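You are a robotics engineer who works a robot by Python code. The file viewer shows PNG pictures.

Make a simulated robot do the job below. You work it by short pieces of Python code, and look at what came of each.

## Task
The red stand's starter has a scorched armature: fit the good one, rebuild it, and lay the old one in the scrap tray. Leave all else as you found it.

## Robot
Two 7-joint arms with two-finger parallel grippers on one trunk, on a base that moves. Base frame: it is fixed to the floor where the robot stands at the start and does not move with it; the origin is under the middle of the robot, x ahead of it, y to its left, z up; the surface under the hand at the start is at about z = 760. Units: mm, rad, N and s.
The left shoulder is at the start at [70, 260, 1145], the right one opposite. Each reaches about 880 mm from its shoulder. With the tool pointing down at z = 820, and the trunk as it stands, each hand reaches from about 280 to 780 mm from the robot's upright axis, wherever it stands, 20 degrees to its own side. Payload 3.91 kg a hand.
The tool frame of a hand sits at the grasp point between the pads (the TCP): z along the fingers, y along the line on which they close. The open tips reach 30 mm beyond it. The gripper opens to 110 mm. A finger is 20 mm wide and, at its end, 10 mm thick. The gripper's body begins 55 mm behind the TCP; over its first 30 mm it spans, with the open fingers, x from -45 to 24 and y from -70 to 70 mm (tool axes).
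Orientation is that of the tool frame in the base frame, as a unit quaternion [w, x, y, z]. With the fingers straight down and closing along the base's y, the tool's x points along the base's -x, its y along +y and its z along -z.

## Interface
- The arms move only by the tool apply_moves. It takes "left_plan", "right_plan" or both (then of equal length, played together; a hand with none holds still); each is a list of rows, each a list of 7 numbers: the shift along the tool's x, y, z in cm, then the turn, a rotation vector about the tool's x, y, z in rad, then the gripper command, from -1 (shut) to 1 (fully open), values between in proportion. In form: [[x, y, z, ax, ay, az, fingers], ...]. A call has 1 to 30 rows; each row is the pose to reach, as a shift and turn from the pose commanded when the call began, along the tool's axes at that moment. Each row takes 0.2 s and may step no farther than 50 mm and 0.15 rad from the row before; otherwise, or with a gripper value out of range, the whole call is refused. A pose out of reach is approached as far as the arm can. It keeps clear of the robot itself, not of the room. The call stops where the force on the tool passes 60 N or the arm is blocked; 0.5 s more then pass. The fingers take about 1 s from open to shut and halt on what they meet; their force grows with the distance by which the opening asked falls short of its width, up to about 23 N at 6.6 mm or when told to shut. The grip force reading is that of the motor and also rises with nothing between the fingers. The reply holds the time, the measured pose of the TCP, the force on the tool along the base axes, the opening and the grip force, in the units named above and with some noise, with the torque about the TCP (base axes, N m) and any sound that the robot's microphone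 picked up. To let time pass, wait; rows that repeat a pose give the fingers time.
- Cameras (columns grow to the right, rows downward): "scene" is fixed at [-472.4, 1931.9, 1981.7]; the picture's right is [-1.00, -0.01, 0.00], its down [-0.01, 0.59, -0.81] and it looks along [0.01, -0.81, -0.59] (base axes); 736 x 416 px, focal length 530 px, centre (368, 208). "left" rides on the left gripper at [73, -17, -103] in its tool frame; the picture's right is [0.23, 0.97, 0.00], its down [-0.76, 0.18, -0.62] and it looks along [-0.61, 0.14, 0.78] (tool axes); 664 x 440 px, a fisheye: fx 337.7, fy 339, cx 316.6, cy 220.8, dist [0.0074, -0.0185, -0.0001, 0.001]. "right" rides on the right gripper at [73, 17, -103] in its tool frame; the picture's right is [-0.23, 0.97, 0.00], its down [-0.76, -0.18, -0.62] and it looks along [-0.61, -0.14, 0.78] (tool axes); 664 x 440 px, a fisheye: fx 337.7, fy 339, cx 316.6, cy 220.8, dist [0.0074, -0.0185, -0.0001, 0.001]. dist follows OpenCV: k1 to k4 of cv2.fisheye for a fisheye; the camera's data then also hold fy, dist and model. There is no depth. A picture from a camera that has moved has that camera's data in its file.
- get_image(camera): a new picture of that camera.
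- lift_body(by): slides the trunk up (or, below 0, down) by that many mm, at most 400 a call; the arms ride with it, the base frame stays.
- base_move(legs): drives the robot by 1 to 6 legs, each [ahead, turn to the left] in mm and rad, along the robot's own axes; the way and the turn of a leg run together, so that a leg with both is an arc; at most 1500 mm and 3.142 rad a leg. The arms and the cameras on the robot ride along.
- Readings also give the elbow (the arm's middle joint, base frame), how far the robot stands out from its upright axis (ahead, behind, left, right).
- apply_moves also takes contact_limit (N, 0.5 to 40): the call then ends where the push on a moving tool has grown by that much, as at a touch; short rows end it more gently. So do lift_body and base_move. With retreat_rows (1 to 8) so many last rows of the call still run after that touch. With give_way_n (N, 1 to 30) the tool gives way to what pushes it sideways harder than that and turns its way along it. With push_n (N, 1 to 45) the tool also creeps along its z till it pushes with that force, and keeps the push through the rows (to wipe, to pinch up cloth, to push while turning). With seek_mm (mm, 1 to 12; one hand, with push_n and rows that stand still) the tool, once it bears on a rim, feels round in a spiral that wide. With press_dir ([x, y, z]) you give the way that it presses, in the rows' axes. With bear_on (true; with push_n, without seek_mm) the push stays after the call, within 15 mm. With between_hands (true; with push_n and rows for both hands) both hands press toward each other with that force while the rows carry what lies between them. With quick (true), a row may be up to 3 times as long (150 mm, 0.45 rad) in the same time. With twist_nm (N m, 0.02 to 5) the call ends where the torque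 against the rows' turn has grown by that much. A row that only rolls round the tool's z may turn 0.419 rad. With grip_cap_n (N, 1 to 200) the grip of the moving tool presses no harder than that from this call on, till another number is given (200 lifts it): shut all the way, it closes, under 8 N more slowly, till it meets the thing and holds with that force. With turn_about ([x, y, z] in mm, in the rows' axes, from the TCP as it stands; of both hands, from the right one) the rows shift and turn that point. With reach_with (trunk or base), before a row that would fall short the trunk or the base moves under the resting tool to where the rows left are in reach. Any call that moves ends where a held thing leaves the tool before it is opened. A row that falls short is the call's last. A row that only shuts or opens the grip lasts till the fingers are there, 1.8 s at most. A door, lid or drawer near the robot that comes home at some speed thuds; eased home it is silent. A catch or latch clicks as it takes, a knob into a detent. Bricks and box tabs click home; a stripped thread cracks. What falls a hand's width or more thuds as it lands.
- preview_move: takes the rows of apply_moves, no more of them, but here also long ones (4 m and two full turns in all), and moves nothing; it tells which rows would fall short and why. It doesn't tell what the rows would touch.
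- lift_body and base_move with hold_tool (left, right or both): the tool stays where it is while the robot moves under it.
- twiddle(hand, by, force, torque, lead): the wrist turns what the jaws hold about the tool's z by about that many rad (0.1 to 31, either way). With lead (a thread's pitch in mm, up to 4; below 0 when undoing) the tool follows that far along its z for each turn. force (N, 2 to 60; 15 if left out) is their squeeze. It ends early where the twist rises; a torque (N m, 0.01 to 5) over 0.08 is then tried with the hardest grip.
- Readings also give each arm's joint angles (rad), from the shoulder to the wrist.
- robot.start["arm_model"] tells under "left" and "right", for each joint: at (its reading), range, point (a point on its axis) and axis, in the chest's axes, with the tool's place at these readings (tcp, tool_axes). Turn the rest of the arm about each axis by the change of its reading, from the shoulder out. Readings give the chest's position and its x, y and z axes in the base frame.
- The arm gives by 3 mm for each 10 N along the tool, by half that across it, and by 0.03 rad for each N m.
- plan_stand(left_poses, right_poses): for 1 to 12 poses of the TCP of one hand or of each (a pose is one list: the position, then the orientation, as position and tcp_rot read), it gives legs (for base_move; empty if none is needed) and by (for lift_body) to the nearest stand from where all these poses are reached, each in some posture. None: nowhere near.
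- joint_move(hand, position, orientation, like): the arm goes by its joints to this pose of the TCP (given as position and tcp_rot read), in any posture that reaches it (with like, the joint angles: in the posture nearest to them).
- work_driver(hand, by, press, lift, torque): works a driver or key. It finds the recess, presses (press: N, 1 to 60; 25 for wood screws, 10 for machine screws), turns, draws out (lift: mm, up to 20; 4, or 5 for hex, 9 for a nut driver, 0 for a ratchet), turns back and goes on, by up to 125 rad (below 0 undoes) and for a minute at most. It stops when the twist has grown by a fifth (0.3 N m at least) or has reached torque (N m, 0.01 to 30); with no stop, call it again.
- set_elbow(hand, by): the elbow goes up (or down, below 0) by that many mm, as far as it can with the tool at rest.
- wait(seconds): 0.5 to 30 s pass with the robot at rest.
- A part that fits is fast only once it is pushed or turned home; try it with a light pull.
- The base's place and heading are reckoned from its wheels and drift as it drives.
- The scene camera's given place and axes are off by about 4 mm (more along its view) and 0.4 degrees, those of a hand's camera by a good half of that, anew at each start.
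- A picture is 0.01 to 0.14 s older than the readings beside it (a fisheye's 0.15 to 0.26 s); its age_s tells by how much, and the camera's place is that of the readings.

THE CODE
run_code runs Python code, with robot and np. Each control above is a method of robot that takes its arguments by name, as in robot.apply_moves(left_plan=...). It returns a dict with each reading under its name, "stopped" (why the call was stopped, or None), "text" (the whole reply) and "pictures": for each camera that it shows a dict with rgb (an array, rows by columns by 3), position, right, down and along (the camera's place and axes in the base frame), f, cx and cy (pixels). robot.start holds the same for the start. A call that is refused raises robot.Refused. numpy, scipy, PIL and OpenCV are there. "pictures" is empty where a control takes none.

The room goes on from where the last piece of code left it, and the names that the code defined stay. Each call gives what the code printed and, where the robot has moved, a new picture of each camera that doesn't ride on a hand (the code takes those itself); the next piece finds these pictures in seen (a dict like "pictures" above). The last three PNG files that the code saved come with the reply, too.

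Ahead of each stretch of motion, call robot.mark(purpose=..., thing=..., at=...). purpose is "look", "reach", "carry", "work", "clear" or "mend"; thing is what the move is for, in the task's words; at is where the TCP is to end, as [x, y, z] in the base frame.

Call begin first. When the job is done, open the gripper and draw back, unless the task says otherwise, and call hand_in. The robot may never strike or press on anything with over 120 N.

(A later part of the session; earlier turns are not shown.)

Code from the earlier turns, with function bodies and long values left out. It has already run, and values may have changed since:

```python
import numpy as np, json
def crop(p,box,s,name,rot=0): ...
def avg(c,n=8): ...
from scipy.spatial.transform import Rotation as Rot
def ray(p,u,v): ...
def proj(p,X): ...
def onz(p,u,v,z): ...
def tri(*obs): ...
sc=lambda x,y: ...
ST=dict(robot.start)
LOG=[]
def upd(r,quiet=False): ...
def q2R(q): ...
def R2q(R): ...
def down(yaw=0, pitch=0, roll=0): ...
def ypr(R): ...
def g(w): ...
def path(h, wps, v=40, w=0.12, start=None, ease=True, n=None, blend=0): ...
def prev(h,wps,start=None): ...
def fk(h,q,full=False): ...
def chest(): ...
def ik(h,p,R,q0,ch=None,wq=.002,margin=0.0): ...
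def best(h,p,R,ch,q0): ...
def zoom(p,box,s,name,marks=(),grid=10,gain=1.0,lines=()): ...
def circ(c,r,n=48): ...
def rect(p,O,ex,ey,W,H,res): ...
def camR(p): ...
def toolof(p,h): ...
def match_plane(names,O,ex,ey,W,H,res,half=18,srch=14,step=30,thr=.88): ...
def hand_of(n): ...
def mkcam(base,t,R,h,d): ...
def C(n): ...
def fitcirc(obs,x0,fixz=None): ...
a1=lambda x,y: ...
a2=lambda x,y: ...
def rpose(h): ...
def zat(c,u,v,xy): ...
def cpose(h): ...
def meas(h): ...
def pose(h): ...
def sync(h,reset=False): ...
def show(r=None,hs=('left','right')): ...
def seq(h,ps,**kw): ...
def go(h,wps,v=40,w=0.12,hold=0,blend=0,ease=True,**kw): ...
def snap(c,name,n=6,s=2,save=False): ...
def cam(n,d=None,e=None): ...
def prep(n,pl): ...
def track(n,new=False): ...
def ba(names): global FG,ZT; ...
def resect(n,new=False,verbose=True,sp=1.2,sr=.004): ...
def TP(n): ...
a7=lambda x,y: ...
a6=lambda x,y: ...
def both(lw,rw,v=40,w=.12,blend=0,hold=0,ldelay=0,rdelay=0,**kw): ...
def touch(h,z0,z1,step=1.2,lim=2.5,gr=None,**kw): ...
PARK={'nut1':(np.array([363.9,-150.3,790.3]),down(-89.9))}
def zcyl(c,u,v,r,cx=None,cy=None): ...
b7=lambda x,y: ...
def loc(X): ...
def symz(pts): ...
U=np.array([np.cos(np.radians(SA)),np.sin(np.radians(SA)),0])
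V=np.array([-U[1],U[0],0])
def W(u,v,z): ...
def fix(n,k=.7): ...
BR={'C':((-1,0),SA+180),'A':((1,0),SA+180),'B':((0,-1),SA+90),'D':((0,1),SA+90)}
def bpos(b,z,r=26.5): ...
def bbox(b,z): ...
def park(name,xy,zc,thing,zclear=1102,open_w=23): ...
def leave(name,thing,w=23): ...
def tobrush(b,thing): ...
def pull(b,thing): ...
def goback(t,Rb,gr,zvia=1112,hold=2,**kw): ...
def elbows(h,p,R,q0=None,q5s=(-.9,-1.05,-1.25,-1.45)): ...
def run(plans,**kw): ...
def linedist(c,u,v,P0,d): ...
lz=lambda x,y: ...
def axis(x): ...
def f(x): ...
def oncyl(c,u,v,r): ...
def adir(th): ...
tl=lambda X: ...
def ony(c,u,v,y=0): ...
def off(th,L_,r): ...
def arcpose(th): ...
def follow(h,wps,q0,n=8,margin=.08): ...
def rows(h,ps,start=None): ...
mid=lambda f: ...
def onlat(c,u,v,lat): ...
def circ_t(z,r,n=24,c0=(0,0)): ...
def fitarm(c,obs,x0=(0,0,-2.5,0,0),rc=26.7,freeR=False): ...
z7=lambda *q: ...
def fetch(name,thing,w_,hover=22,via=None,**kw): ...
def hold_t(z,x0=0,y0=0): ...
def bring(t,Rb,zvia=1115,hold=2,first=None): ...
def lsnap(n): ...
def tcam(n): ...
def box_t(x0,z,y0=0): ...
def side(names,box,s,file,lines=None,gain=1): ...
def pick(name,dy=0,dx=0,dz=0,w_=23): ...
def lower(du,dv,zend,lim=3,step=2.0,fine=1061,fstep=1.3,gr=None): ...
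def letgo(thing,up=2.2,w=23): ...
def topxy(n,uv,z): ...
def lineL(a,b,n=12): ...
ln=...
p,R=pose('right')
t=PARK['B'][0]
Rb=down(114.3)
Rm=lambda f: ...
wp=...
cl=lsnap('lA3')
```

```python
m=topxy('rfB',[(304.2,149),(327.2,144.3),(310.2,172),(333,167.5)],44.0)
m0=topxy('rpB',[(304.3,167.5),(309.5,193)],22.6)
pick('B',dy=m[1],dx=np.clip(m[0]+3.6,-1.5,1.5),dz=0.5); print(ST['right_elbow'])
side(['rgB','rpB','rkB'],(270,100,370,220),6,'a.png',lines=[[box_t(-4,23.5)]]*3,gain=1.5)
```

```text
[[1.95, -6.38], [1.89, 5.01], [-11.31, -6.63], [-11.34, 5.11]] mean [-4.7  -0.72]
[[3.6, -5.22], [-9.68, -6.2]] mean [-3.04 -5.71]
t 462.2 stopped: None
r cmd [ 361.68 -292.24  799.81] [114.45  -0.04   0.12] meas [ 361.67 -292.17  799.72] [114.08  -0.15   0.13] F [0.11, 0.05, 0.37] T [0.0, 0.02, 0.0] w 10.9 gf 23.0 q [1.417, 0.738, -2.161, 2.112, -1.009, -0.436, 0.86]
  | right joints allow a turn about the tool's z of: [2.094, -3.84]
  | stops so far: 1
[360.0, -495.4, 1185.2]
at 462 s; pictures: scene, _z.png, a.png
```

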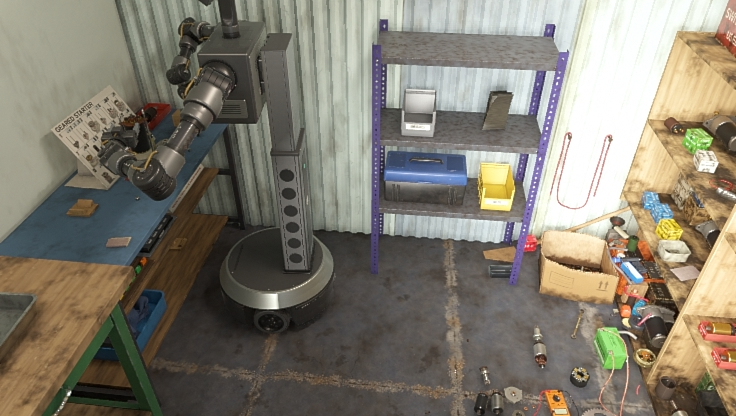

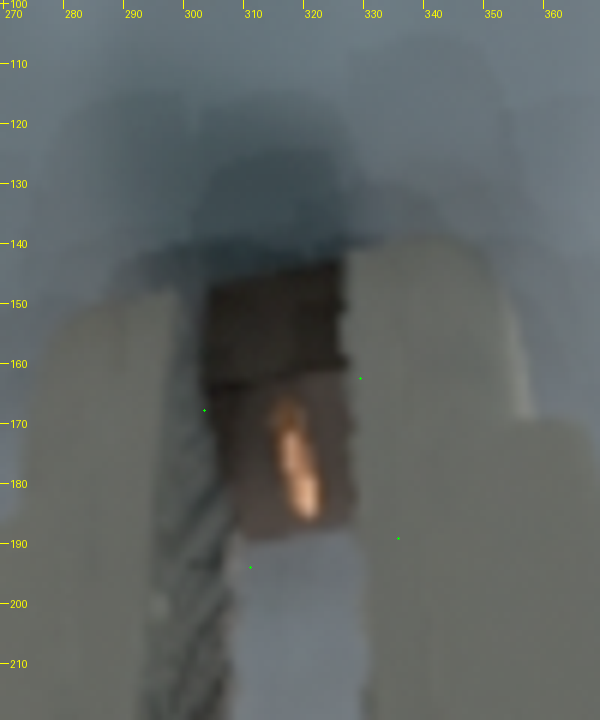

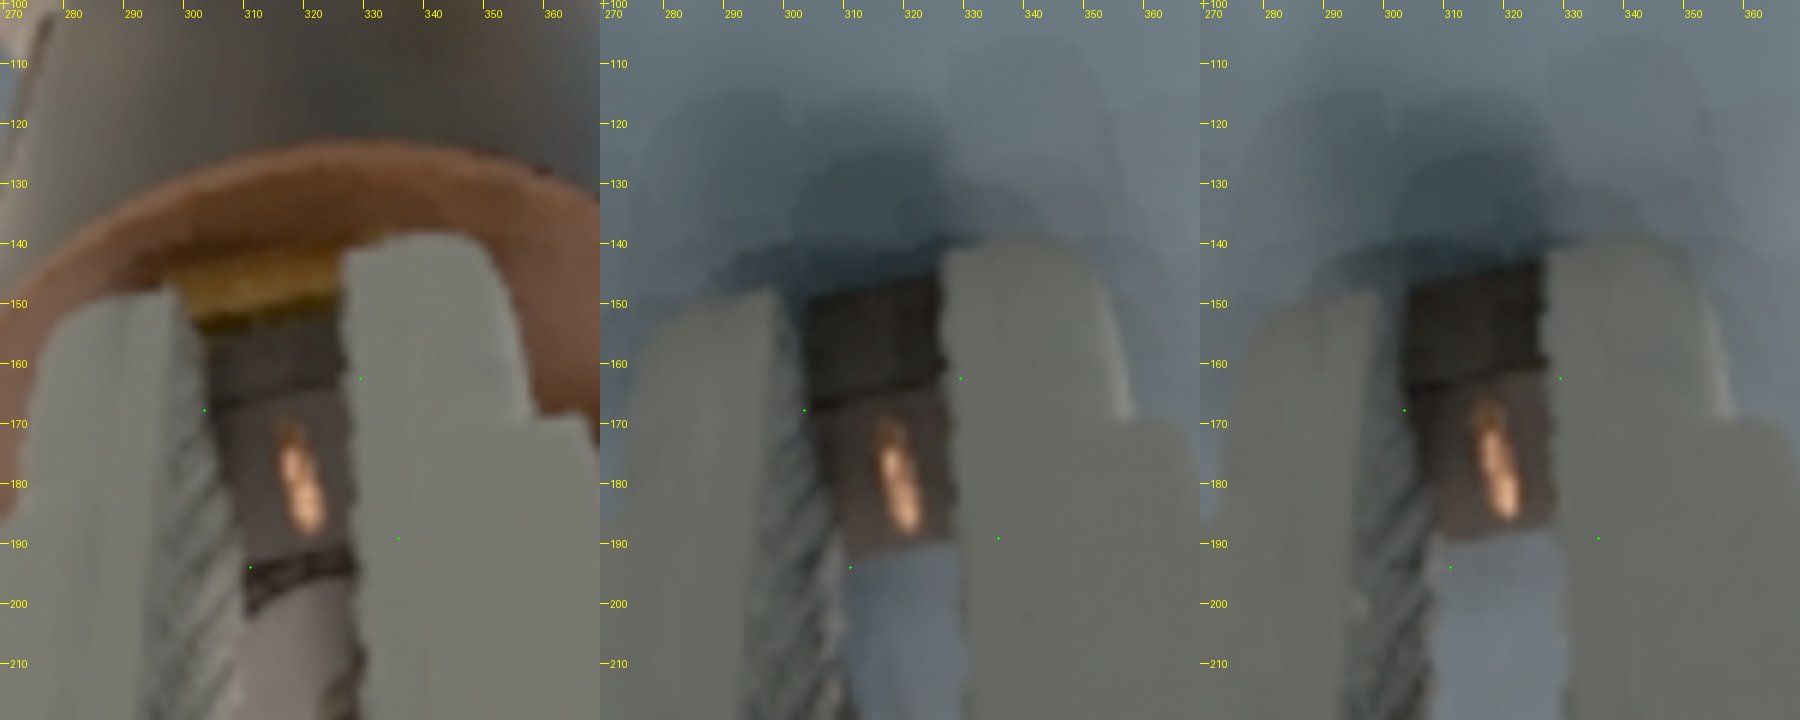

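```python
b='B'; Rb=down(BR[b][1]); p,R=pose('right')
robot.mark(purpose='carry',thing='third brush, into its holder',at=list(bpos(b,1052,25.7)))
t=bpos(b,1072,25.7)+0.6*np.r_[U[:2],0]
wp=[(p+[0,1,38],R),((364,-258,862),R),((372,-195,915),Rb),((400,-150,1055),Rb),((t[0]-15,t[1]-65,1116),Rb),((t[0],t[1],1110),Rb),(t,Rb)]
r=go('right',wp,blend=.5,hold=2)
snap('right','rB1'); c=resect('rB1'); print(loc(TP('rB1')[0]), 'ref', loc(TP('ruB')[0]), ypr(TP('ruB')[1]), loc(TP('rgB')[0]))
side(['ruB','rB1'],(250,80,390,230),6,'a.png',gain=1.4)
cl=lsnap('lB1'); zoom(cl,(275,50,385,125),10,'b.png',gain=1.2,lines=[lineL(W(u,-15.5,1030),W(u,-15.5,1050),6) for u in(6,-6)])
```

```text
t 465.9 stopped: None
r cmd [ 492.35   23.77 1072.7 ] [114.12   0.08  -0.05] meas [ 492.02   23.42 1074.09] [114.06   0.24  -0.16] F [0.25, 0.05, -0.39] T [0.01, -0.02, 0.03] w 10.8 gf 23.0 q [2.009, -0.079, -1.92, 1.573, -1.18, 0.435, 1.241]
  | right joints allow a turn about the tool's z of: [1.745, -3.84]
  | stops so far: 1
rB1 marks {'sheet': 58, 'table': 11} rms 0.37 tcp [ 493.18   22.94 1075.86] [114.15   0.22  -0.  ] sd [0.27 0.19 0.22] minus cmd [ 0.83 -0.83  3.16]
[   0.8   -26.89 1075.86] ref [   1.54  -26.8  1069.58] [114.31   0.12  -0.02] [   0.92  -26.54 1050.97]
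at 466 s; pictures: scene, _z.png, a.png, b.png
```

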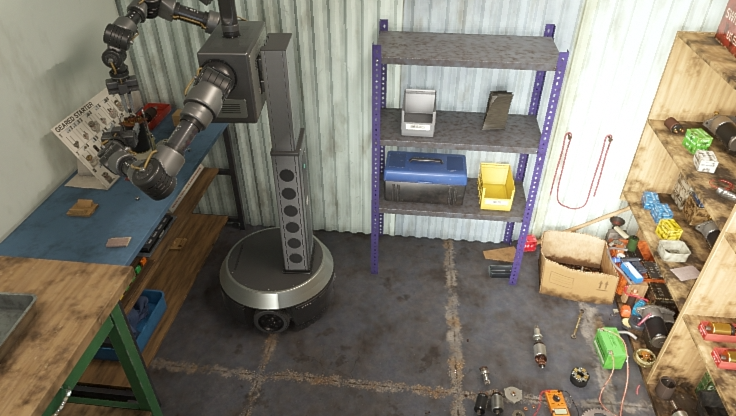

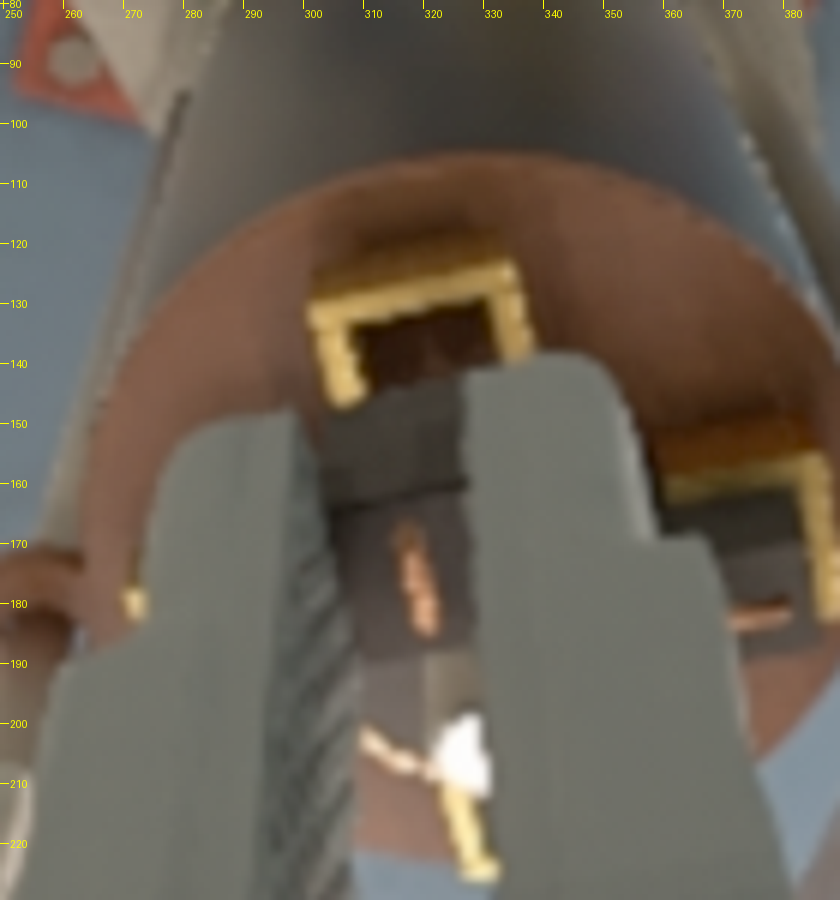

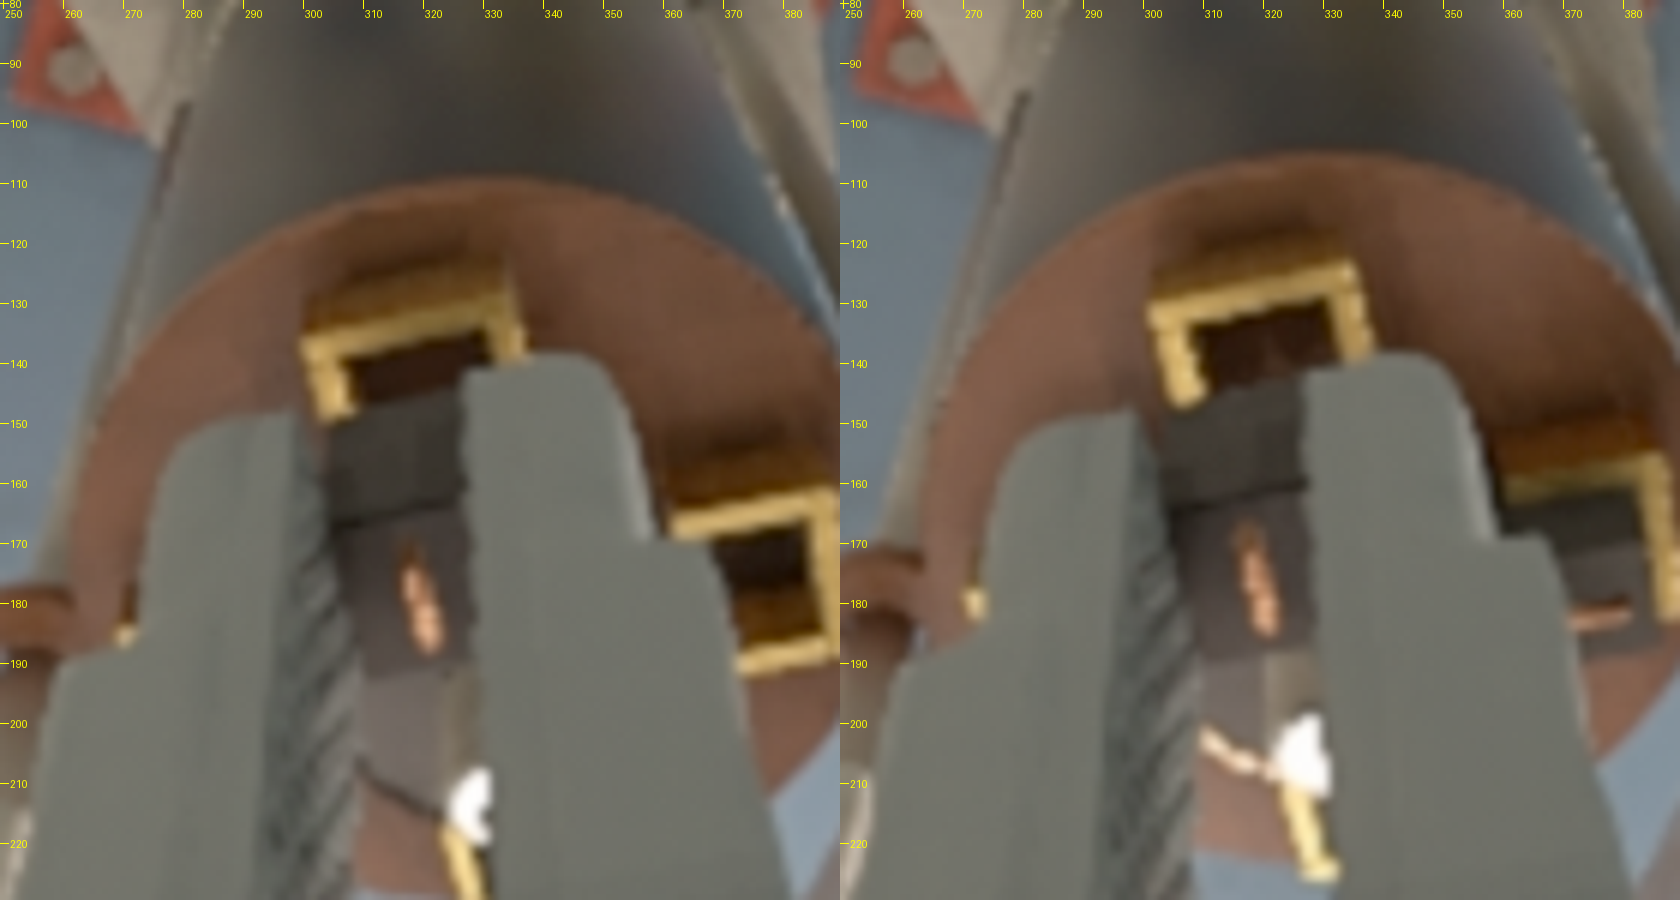

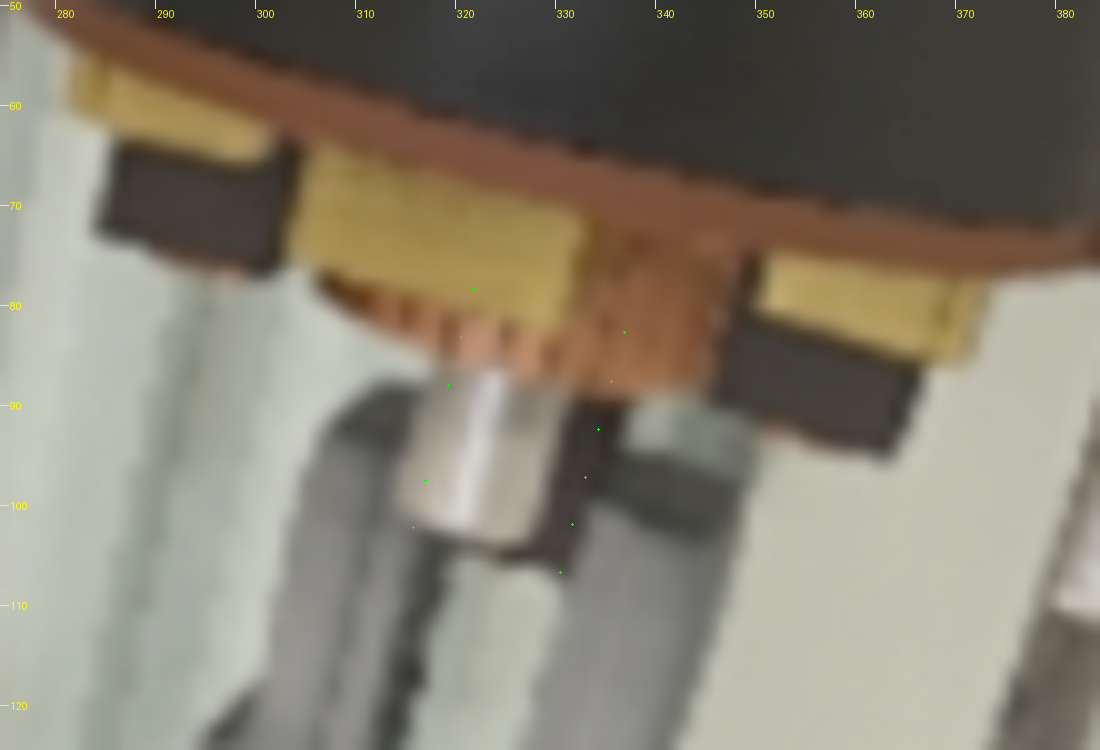

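```python
for zz in(54,55,56): topxy('rB1',[(300.5,130),(335.4,122.6)],zz)
topxy('ruB',[(299.4,136),(334.3,128.6)],50.2)
topxy('rgB',[(298,151.5),(326,145.5)],31.4)
print('brush now'); topxy('rB1',[(304,164.7),(326.5,160.3),(309,190.3),(329,187)],23.5); 
print('brush ref'); topxy('ruB',[(304,167.5),(326.5,163),(309.5,193),(329,189.5)],22.6)
side(['rgB','ruB','rB1'],(290,110,350,200),10,'a.png',gain=1.5)
print([ (k,np.round(loc(meas('right')[0]),1)) for k in range(1)])
```

```text
[[8.02, -7.09], [8.0, 10.78]] mean [8.01 1.84]
[[7.61, -7.24], [7.59, 10.74]] mean [7.6  1.75]
[[7.2, -7.39], [7.18, 10.71]] mean [7.19 1.66]
[[6.55, -7.87], [6.55, 9.74]] mean [6.55 0.94]
[[7.41, -7.43], [7.46, 5.33]] mean [ 7.44 -1.05]
brush now
[[4.48, -5.16], [4.38, 4.69], [-8.79, -6.23], [-9.11, 2.91]] mean [-2.26 -0.95]
brush ref
[[3.63, -5.34], [3.59, 4.49], [-9.68, -6.2], [-9.83, 2.73]] mean [-3.07 -1.08]
[(0, array([  -0.1,  -26. , 1074.1]))]
at 466 s; pictures: _z.png, a.png
```

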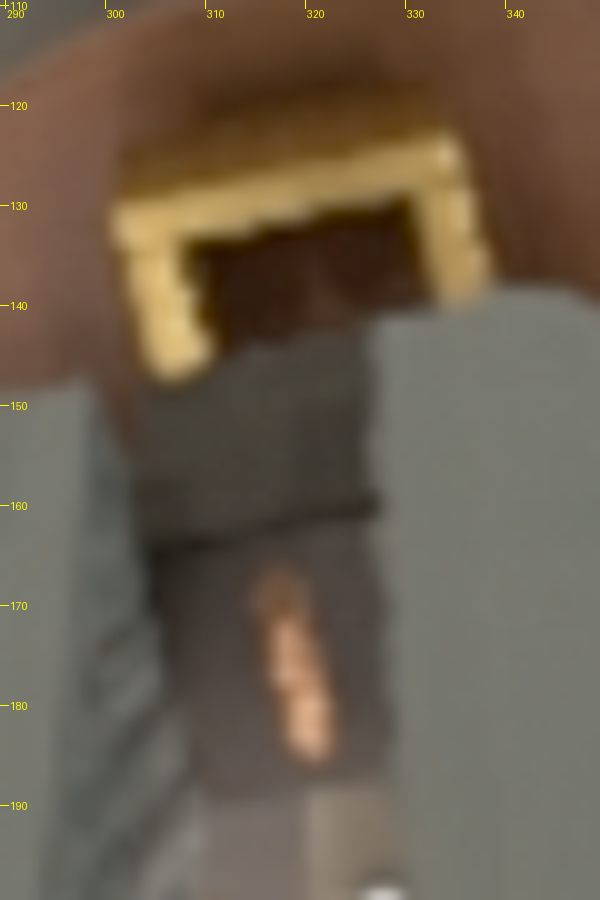

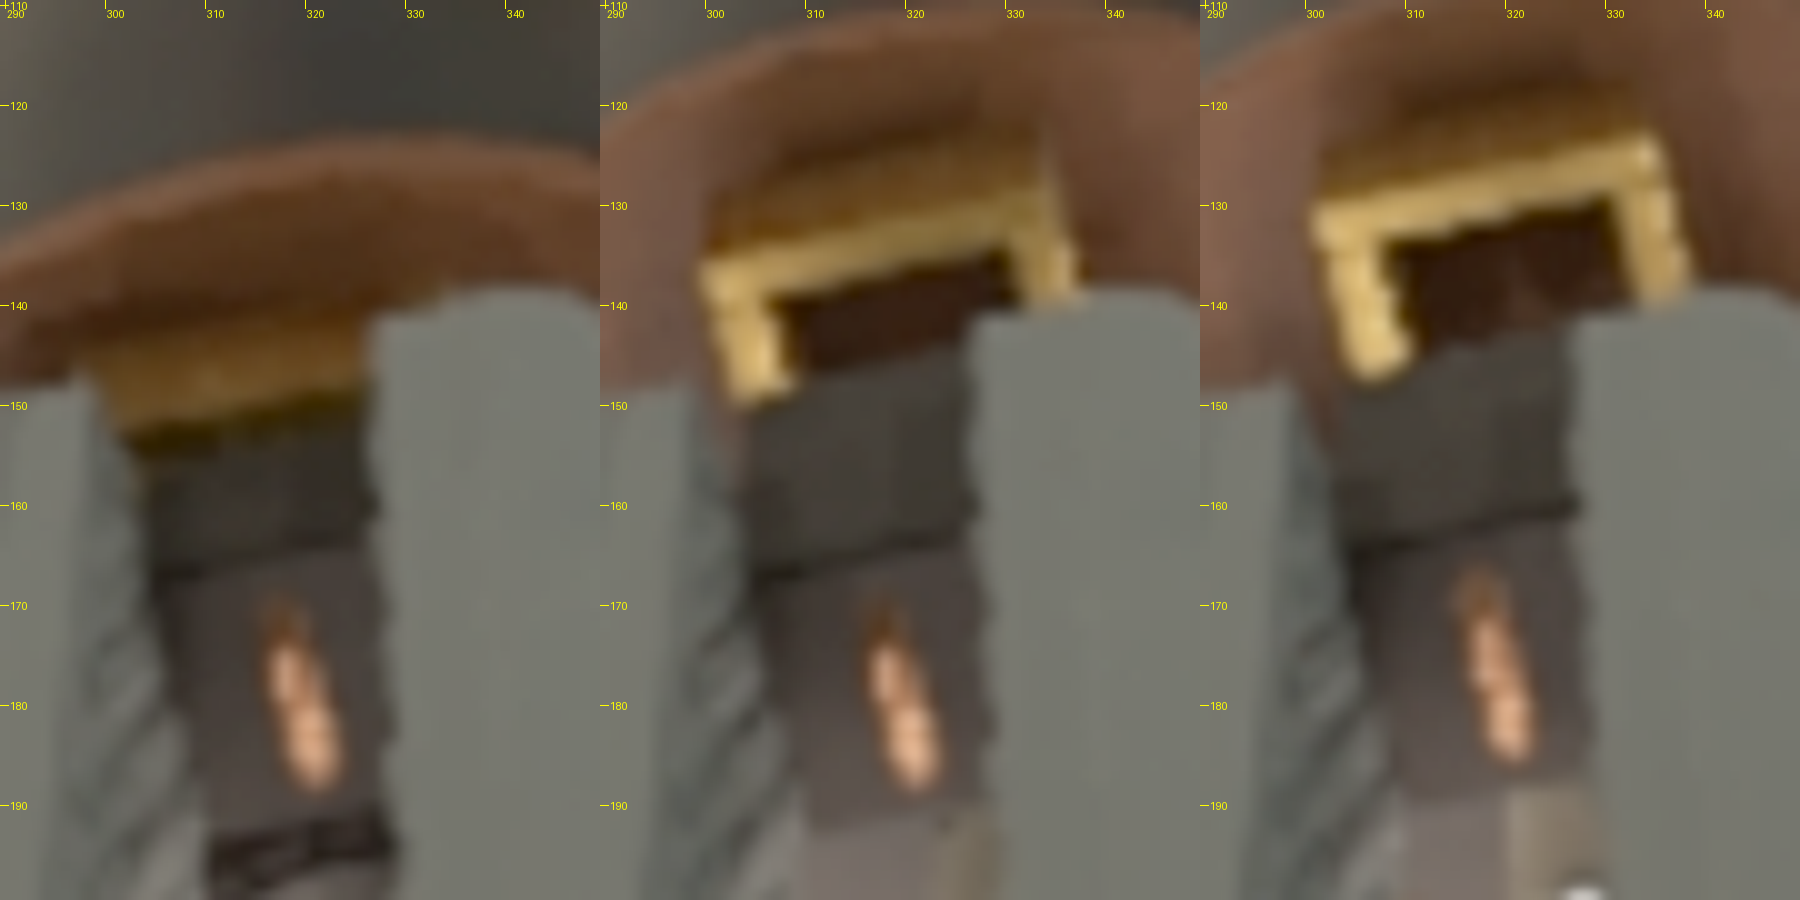

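```python
sync('right')
r=lower(-1.15,-0.15,1048.0,lim=5)
snap('right','rB2'); c=resect('rB2'); print(loc(TP('rB2')[0]), 'ref', loc(TP('rgB')[0]))
side(['rgB','rB2'],(250,80,390,230),6,'a.png',gain=1.4)
cl=lsnap('lB2'); zoom(cl,(275,50,385,125),10,'b.png',gain=1.2)
```

```text
t 468.5 stopped: stopped in row 11 (right hand): the force on the tool changed by as much as was asked; the commanded pose now lies on the row's line, as far along as the tool got
r cmd [ 491.73   22.02 1060.66] [114.04   0.2   -0.05] meas [ 491.73   22.02 1060.66] [114.04   0.2   -0.05] F [0.9, -0.5, -0.2] T [0.01, 0.01, 0.01] w 10.8 gf 23.1 q [1.983, -0.079, -1.927, 1.578, -1.173, 0.407, 1.244]
  | right joints allow a turn about the tool's z of: [1.745, -4.014]
  | stops so far: 1
  | stopped in row 11 (right hand): the force on the tool changed by as much as was asked; the commanded pose now lies on the row's line, as far along as the tool got
rB2 marks {'sheet': 54, 'table': 11} rms 0.27 tcp [ 492.44   21.79 1060.88] [114.12   0.17  -0.1 ] sd [0.26 0.19 0.22] minus cmd [ 0.71 -0.24  0.22]
[  -0.35  -27.64 1060.88] ref [   0.92  -26.54 1050.97]
at 469 s; pictures: scene, _z.png, a.png, b.png
```

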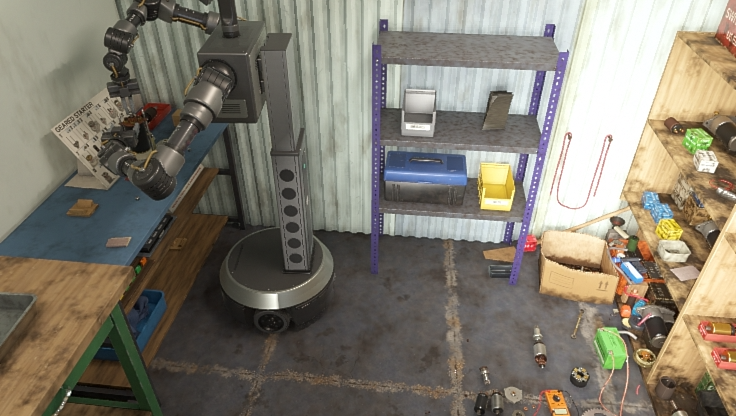

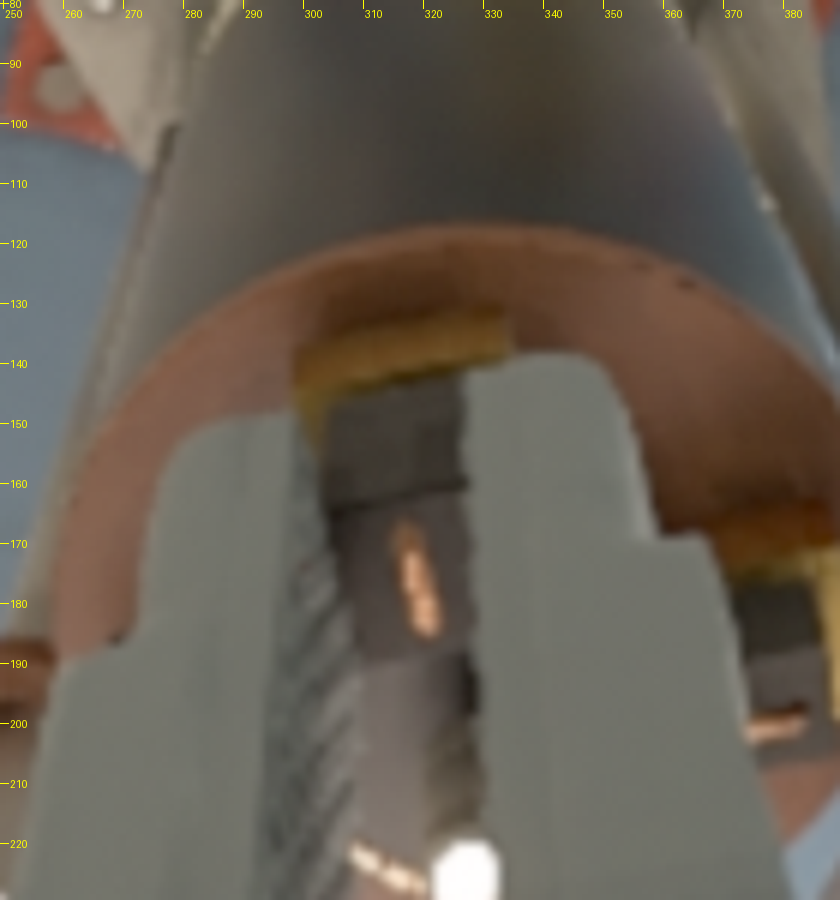

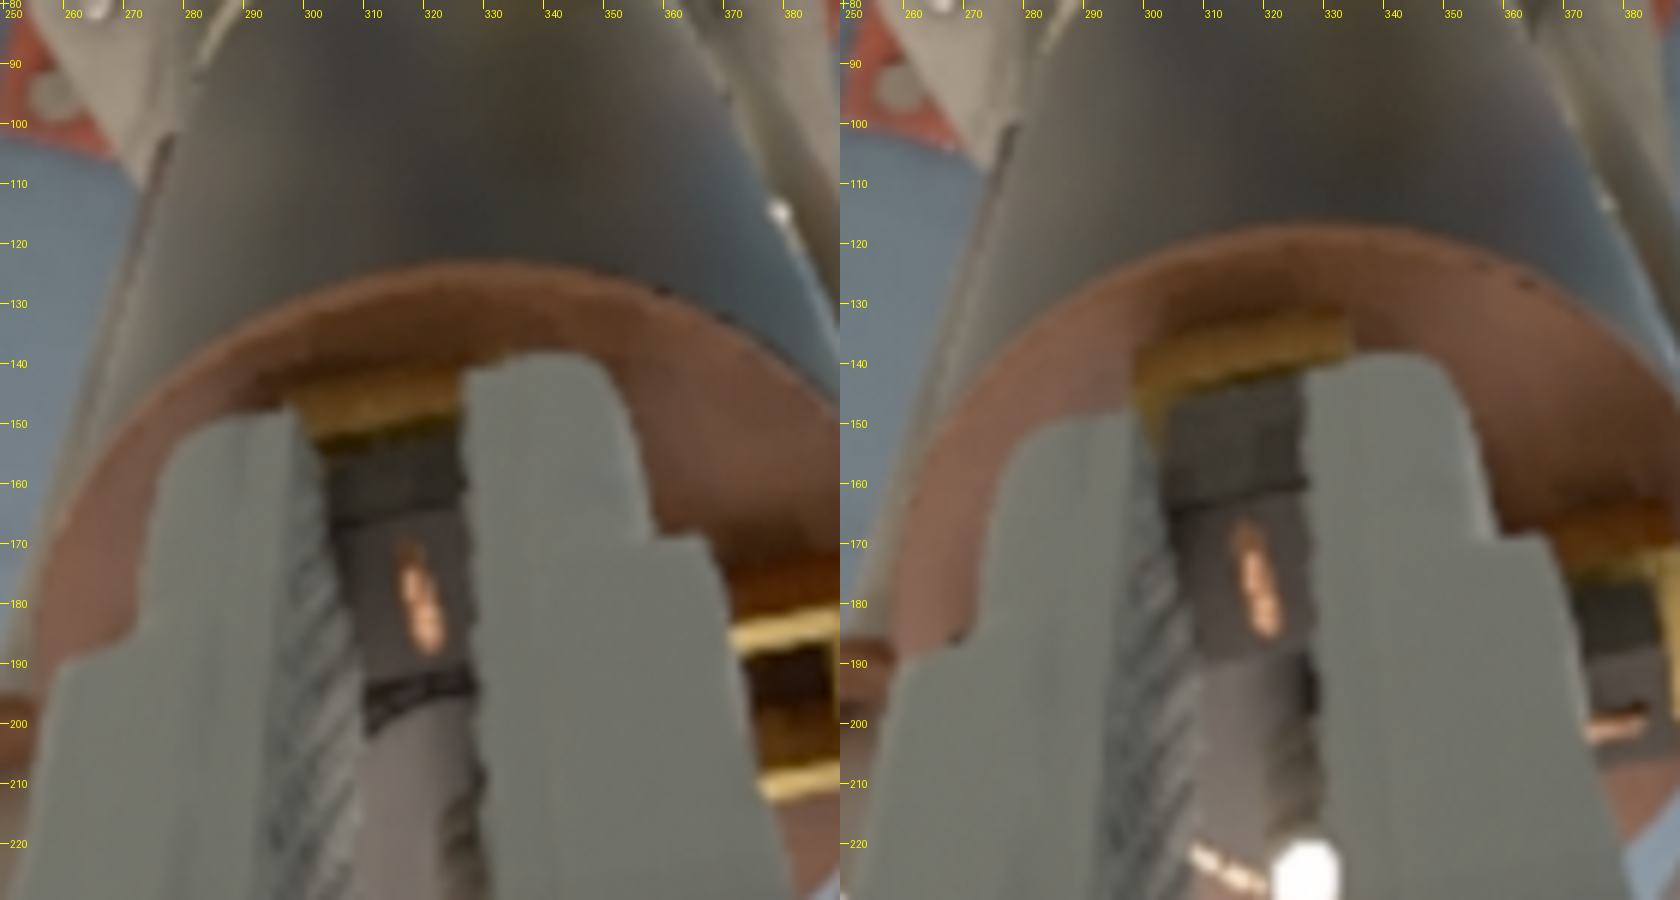

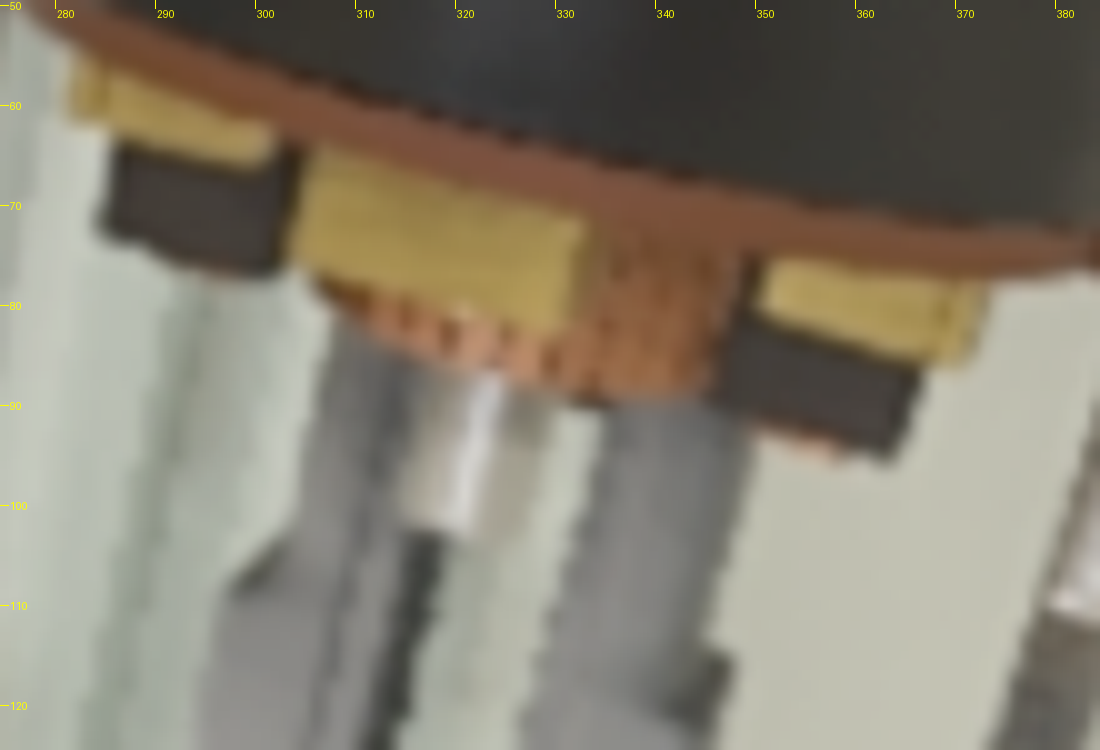

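```python
for zz in(40,41): topxy('rB2',[(298.2,144.5),(335.3,137)],zz)
topxy('rB2',[(303.8,146.3),(326,142.2)],39.7)
zoom(tcam('rB2'),(290,120,345,170),18,'a.png',gain=2.0,lines=[[(7.0,y,40.5) for y in(-8.9,-6.5,0,6.5,8.9)]])
```

```text
[[6.82, -7.91], [6.66, 9.77]] mean [6.74 0.93]
[[6.36, -8.08], [6.21, 9.72]] mean [6.28 0.82]
[[5.43, -5.55], [5.14, 5.02]] mean [ 5.28 -0.26]
at 469 s; pictures: a.png
```

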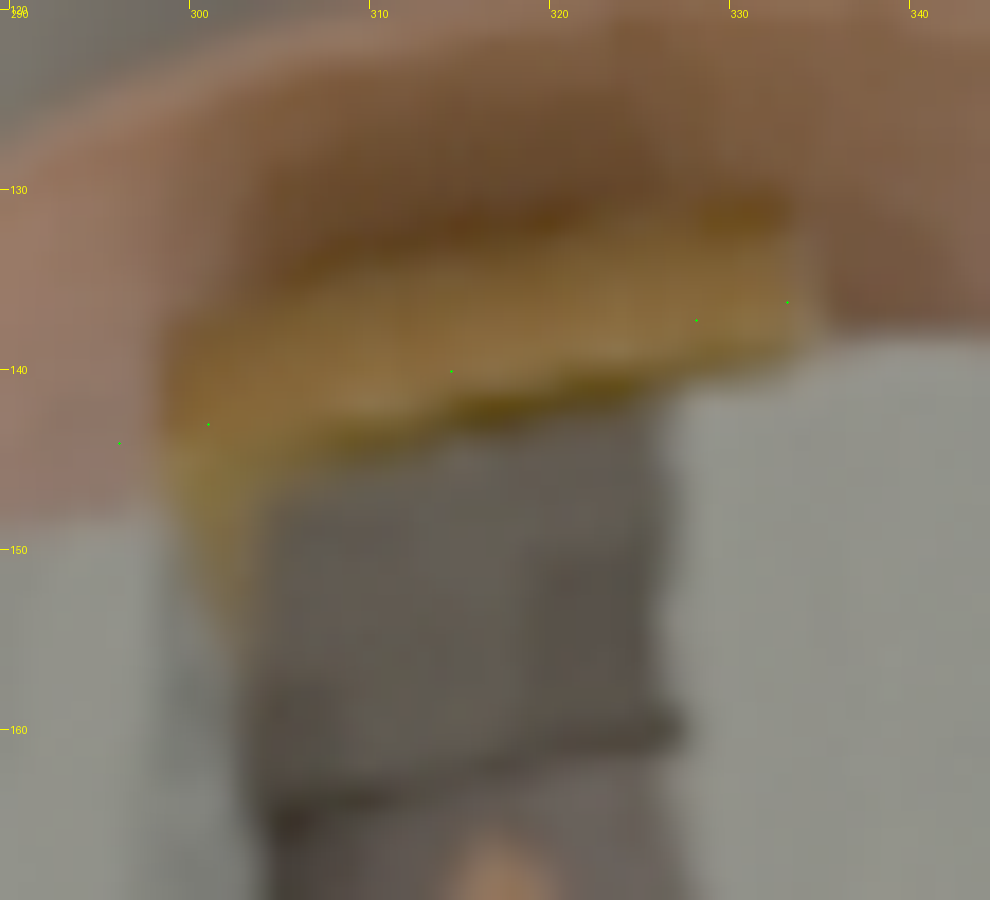

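```python
robot.mark(purpose='mend',thing='third brush, into its holder',at=list(bpos('B',1052,25.7)))
def relower(du,dv,zend,up=.8,lim=5):
    p,R=pose('right'); t=p+du*np.r_[U[:2],0]+dv*np.r_[V[:2],0]
    zs=[p[2]+up,p[2]+up*.5]+list(np.arange(p[2]-.8,zend,-1.3))+[zend]
    r=seq('right',[((t[0],t[1],z),R,None) for z in zs],contact_limit=lim,adapt=False,quiet=True); show(r,('right',)); return r
r=relower(-.35,1.55,1048)
snap('right','rB3'); c=resect('rB3'); print(loc(TP('rB3')[0]), 'ref', loc(TP('rgB')[0]))
side(['rgB','rB3'],(250,80,390,230),6,'a.png',gain=1.4)
```

```text
t 471.4 stopped: stopped in row 12 (right hand): the force on the tool changed by as much as was asked; the commanded pose now lies on the row's line, as far along as the tool got
r cmd [ 491.27   24.03 1051.23] [114.06   0.18  -0.05] meas [ 491.27   24.03 1051.23] [114.06   0.18  -0.05] F [0.1, -0.8, 1.5] T [-0.01, 0.02, 0.01] w 10.8 gf 23.0 q [1.965, -0.084, -1.93, 1.578, -1.169, 0.389, 1.248]
  | right joints allow a turn about the tool's z of: [1.745, -4.014]
  | stops so far: 1
  | stopped in row 12 (right hand): the force on the tool changed by as much as was asked; the commanded pose now lies on the row's line, as far along as the tool got
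rB3 marks {'sheet': 53, 'table': 11} rms 0.31 tcp [ 491.38   23.42 1051.84] [114.09   0.18  -0.11] sd [0.25 0.18 0.23] minus cmd [ 0.11 -0.6   0.61]
[  -0.64  -25.72 1051.84] ref [   0.92  -26.54 1050.97]
at 471 s; pictures: scene, _z.png, a.png
```

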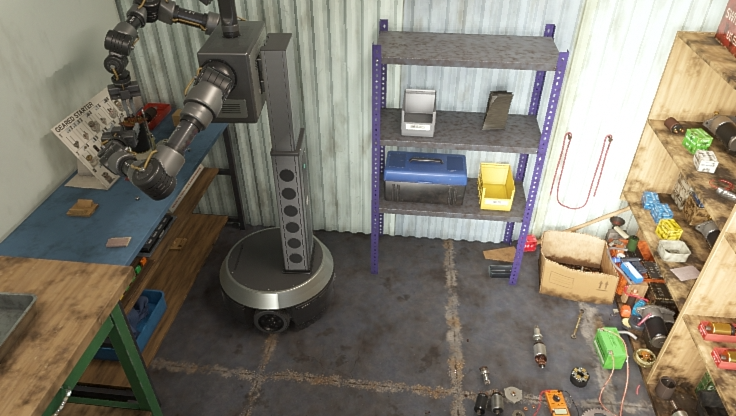

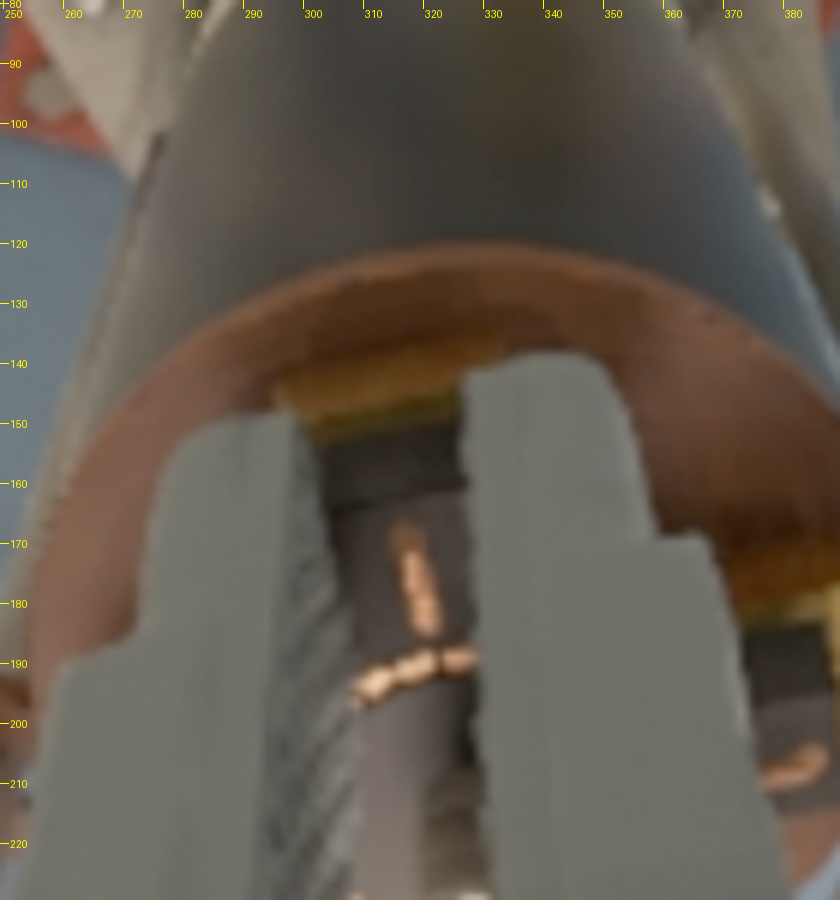

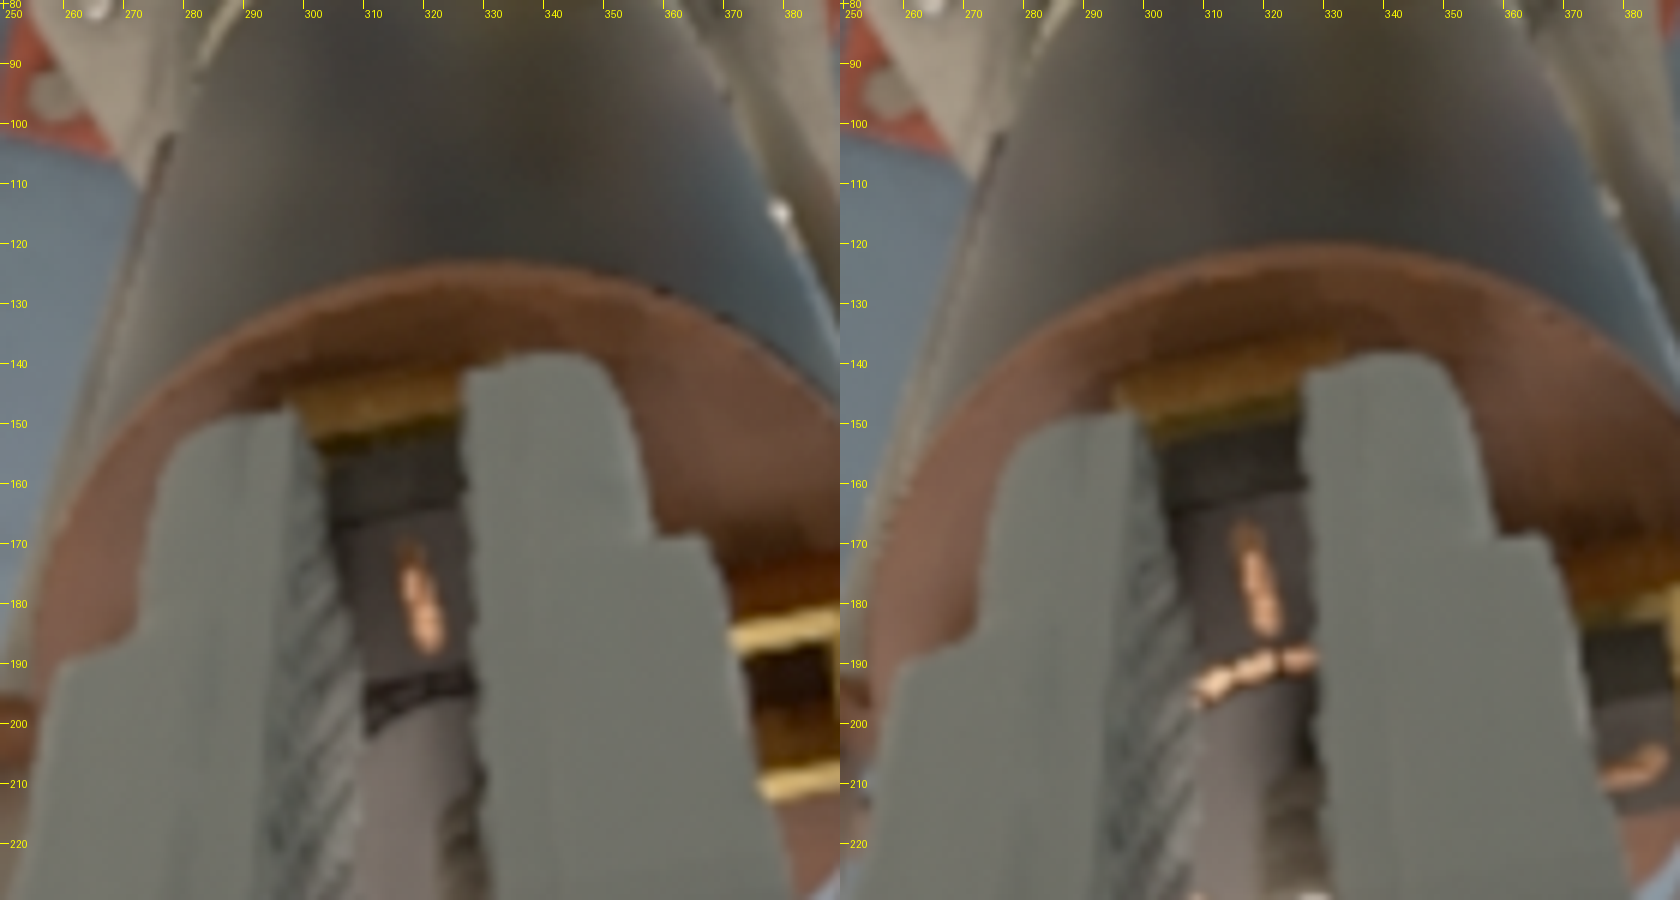

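```python
letgo('third brush',up=0.3)
fetch('D','fourth brush',23,via=[((410,-222,910),down(114.3))])
side(['rpD','rfD'],(270,90,370,210),6,'a.png',lines=[[box_t(4,23.5)],[box_t(4,45.5)]],gain=1.5)
cl=lsnap('lB4'); zoom(cl,(275,50,385,125),10,'b.png',gain=1.2,lines=ln)
```

```text
t 476.6 stopped: None
r cmd [ 413.57 -245.02  823.43] [114.2   -0.07  -0.04] meas [ 413.13 -245.37  823.7 ] [114.07  -0.14  -0.08] F [0.26, 0.29, -0.21] T [-0.03, 0.01, -0.03] w 22.8 gf 0.1 q [1.524, 0.567, -2.182, 2.007, -0.998, -0.295, 0.946]
  | right joints allow a turn about the tool's z of: [2.094, -4.014]
  | stops so far: 1
elbow [402.5, -441.4, 1220.4]
at 477 s; pictures: scene, _z.png, a.png, b.png
```

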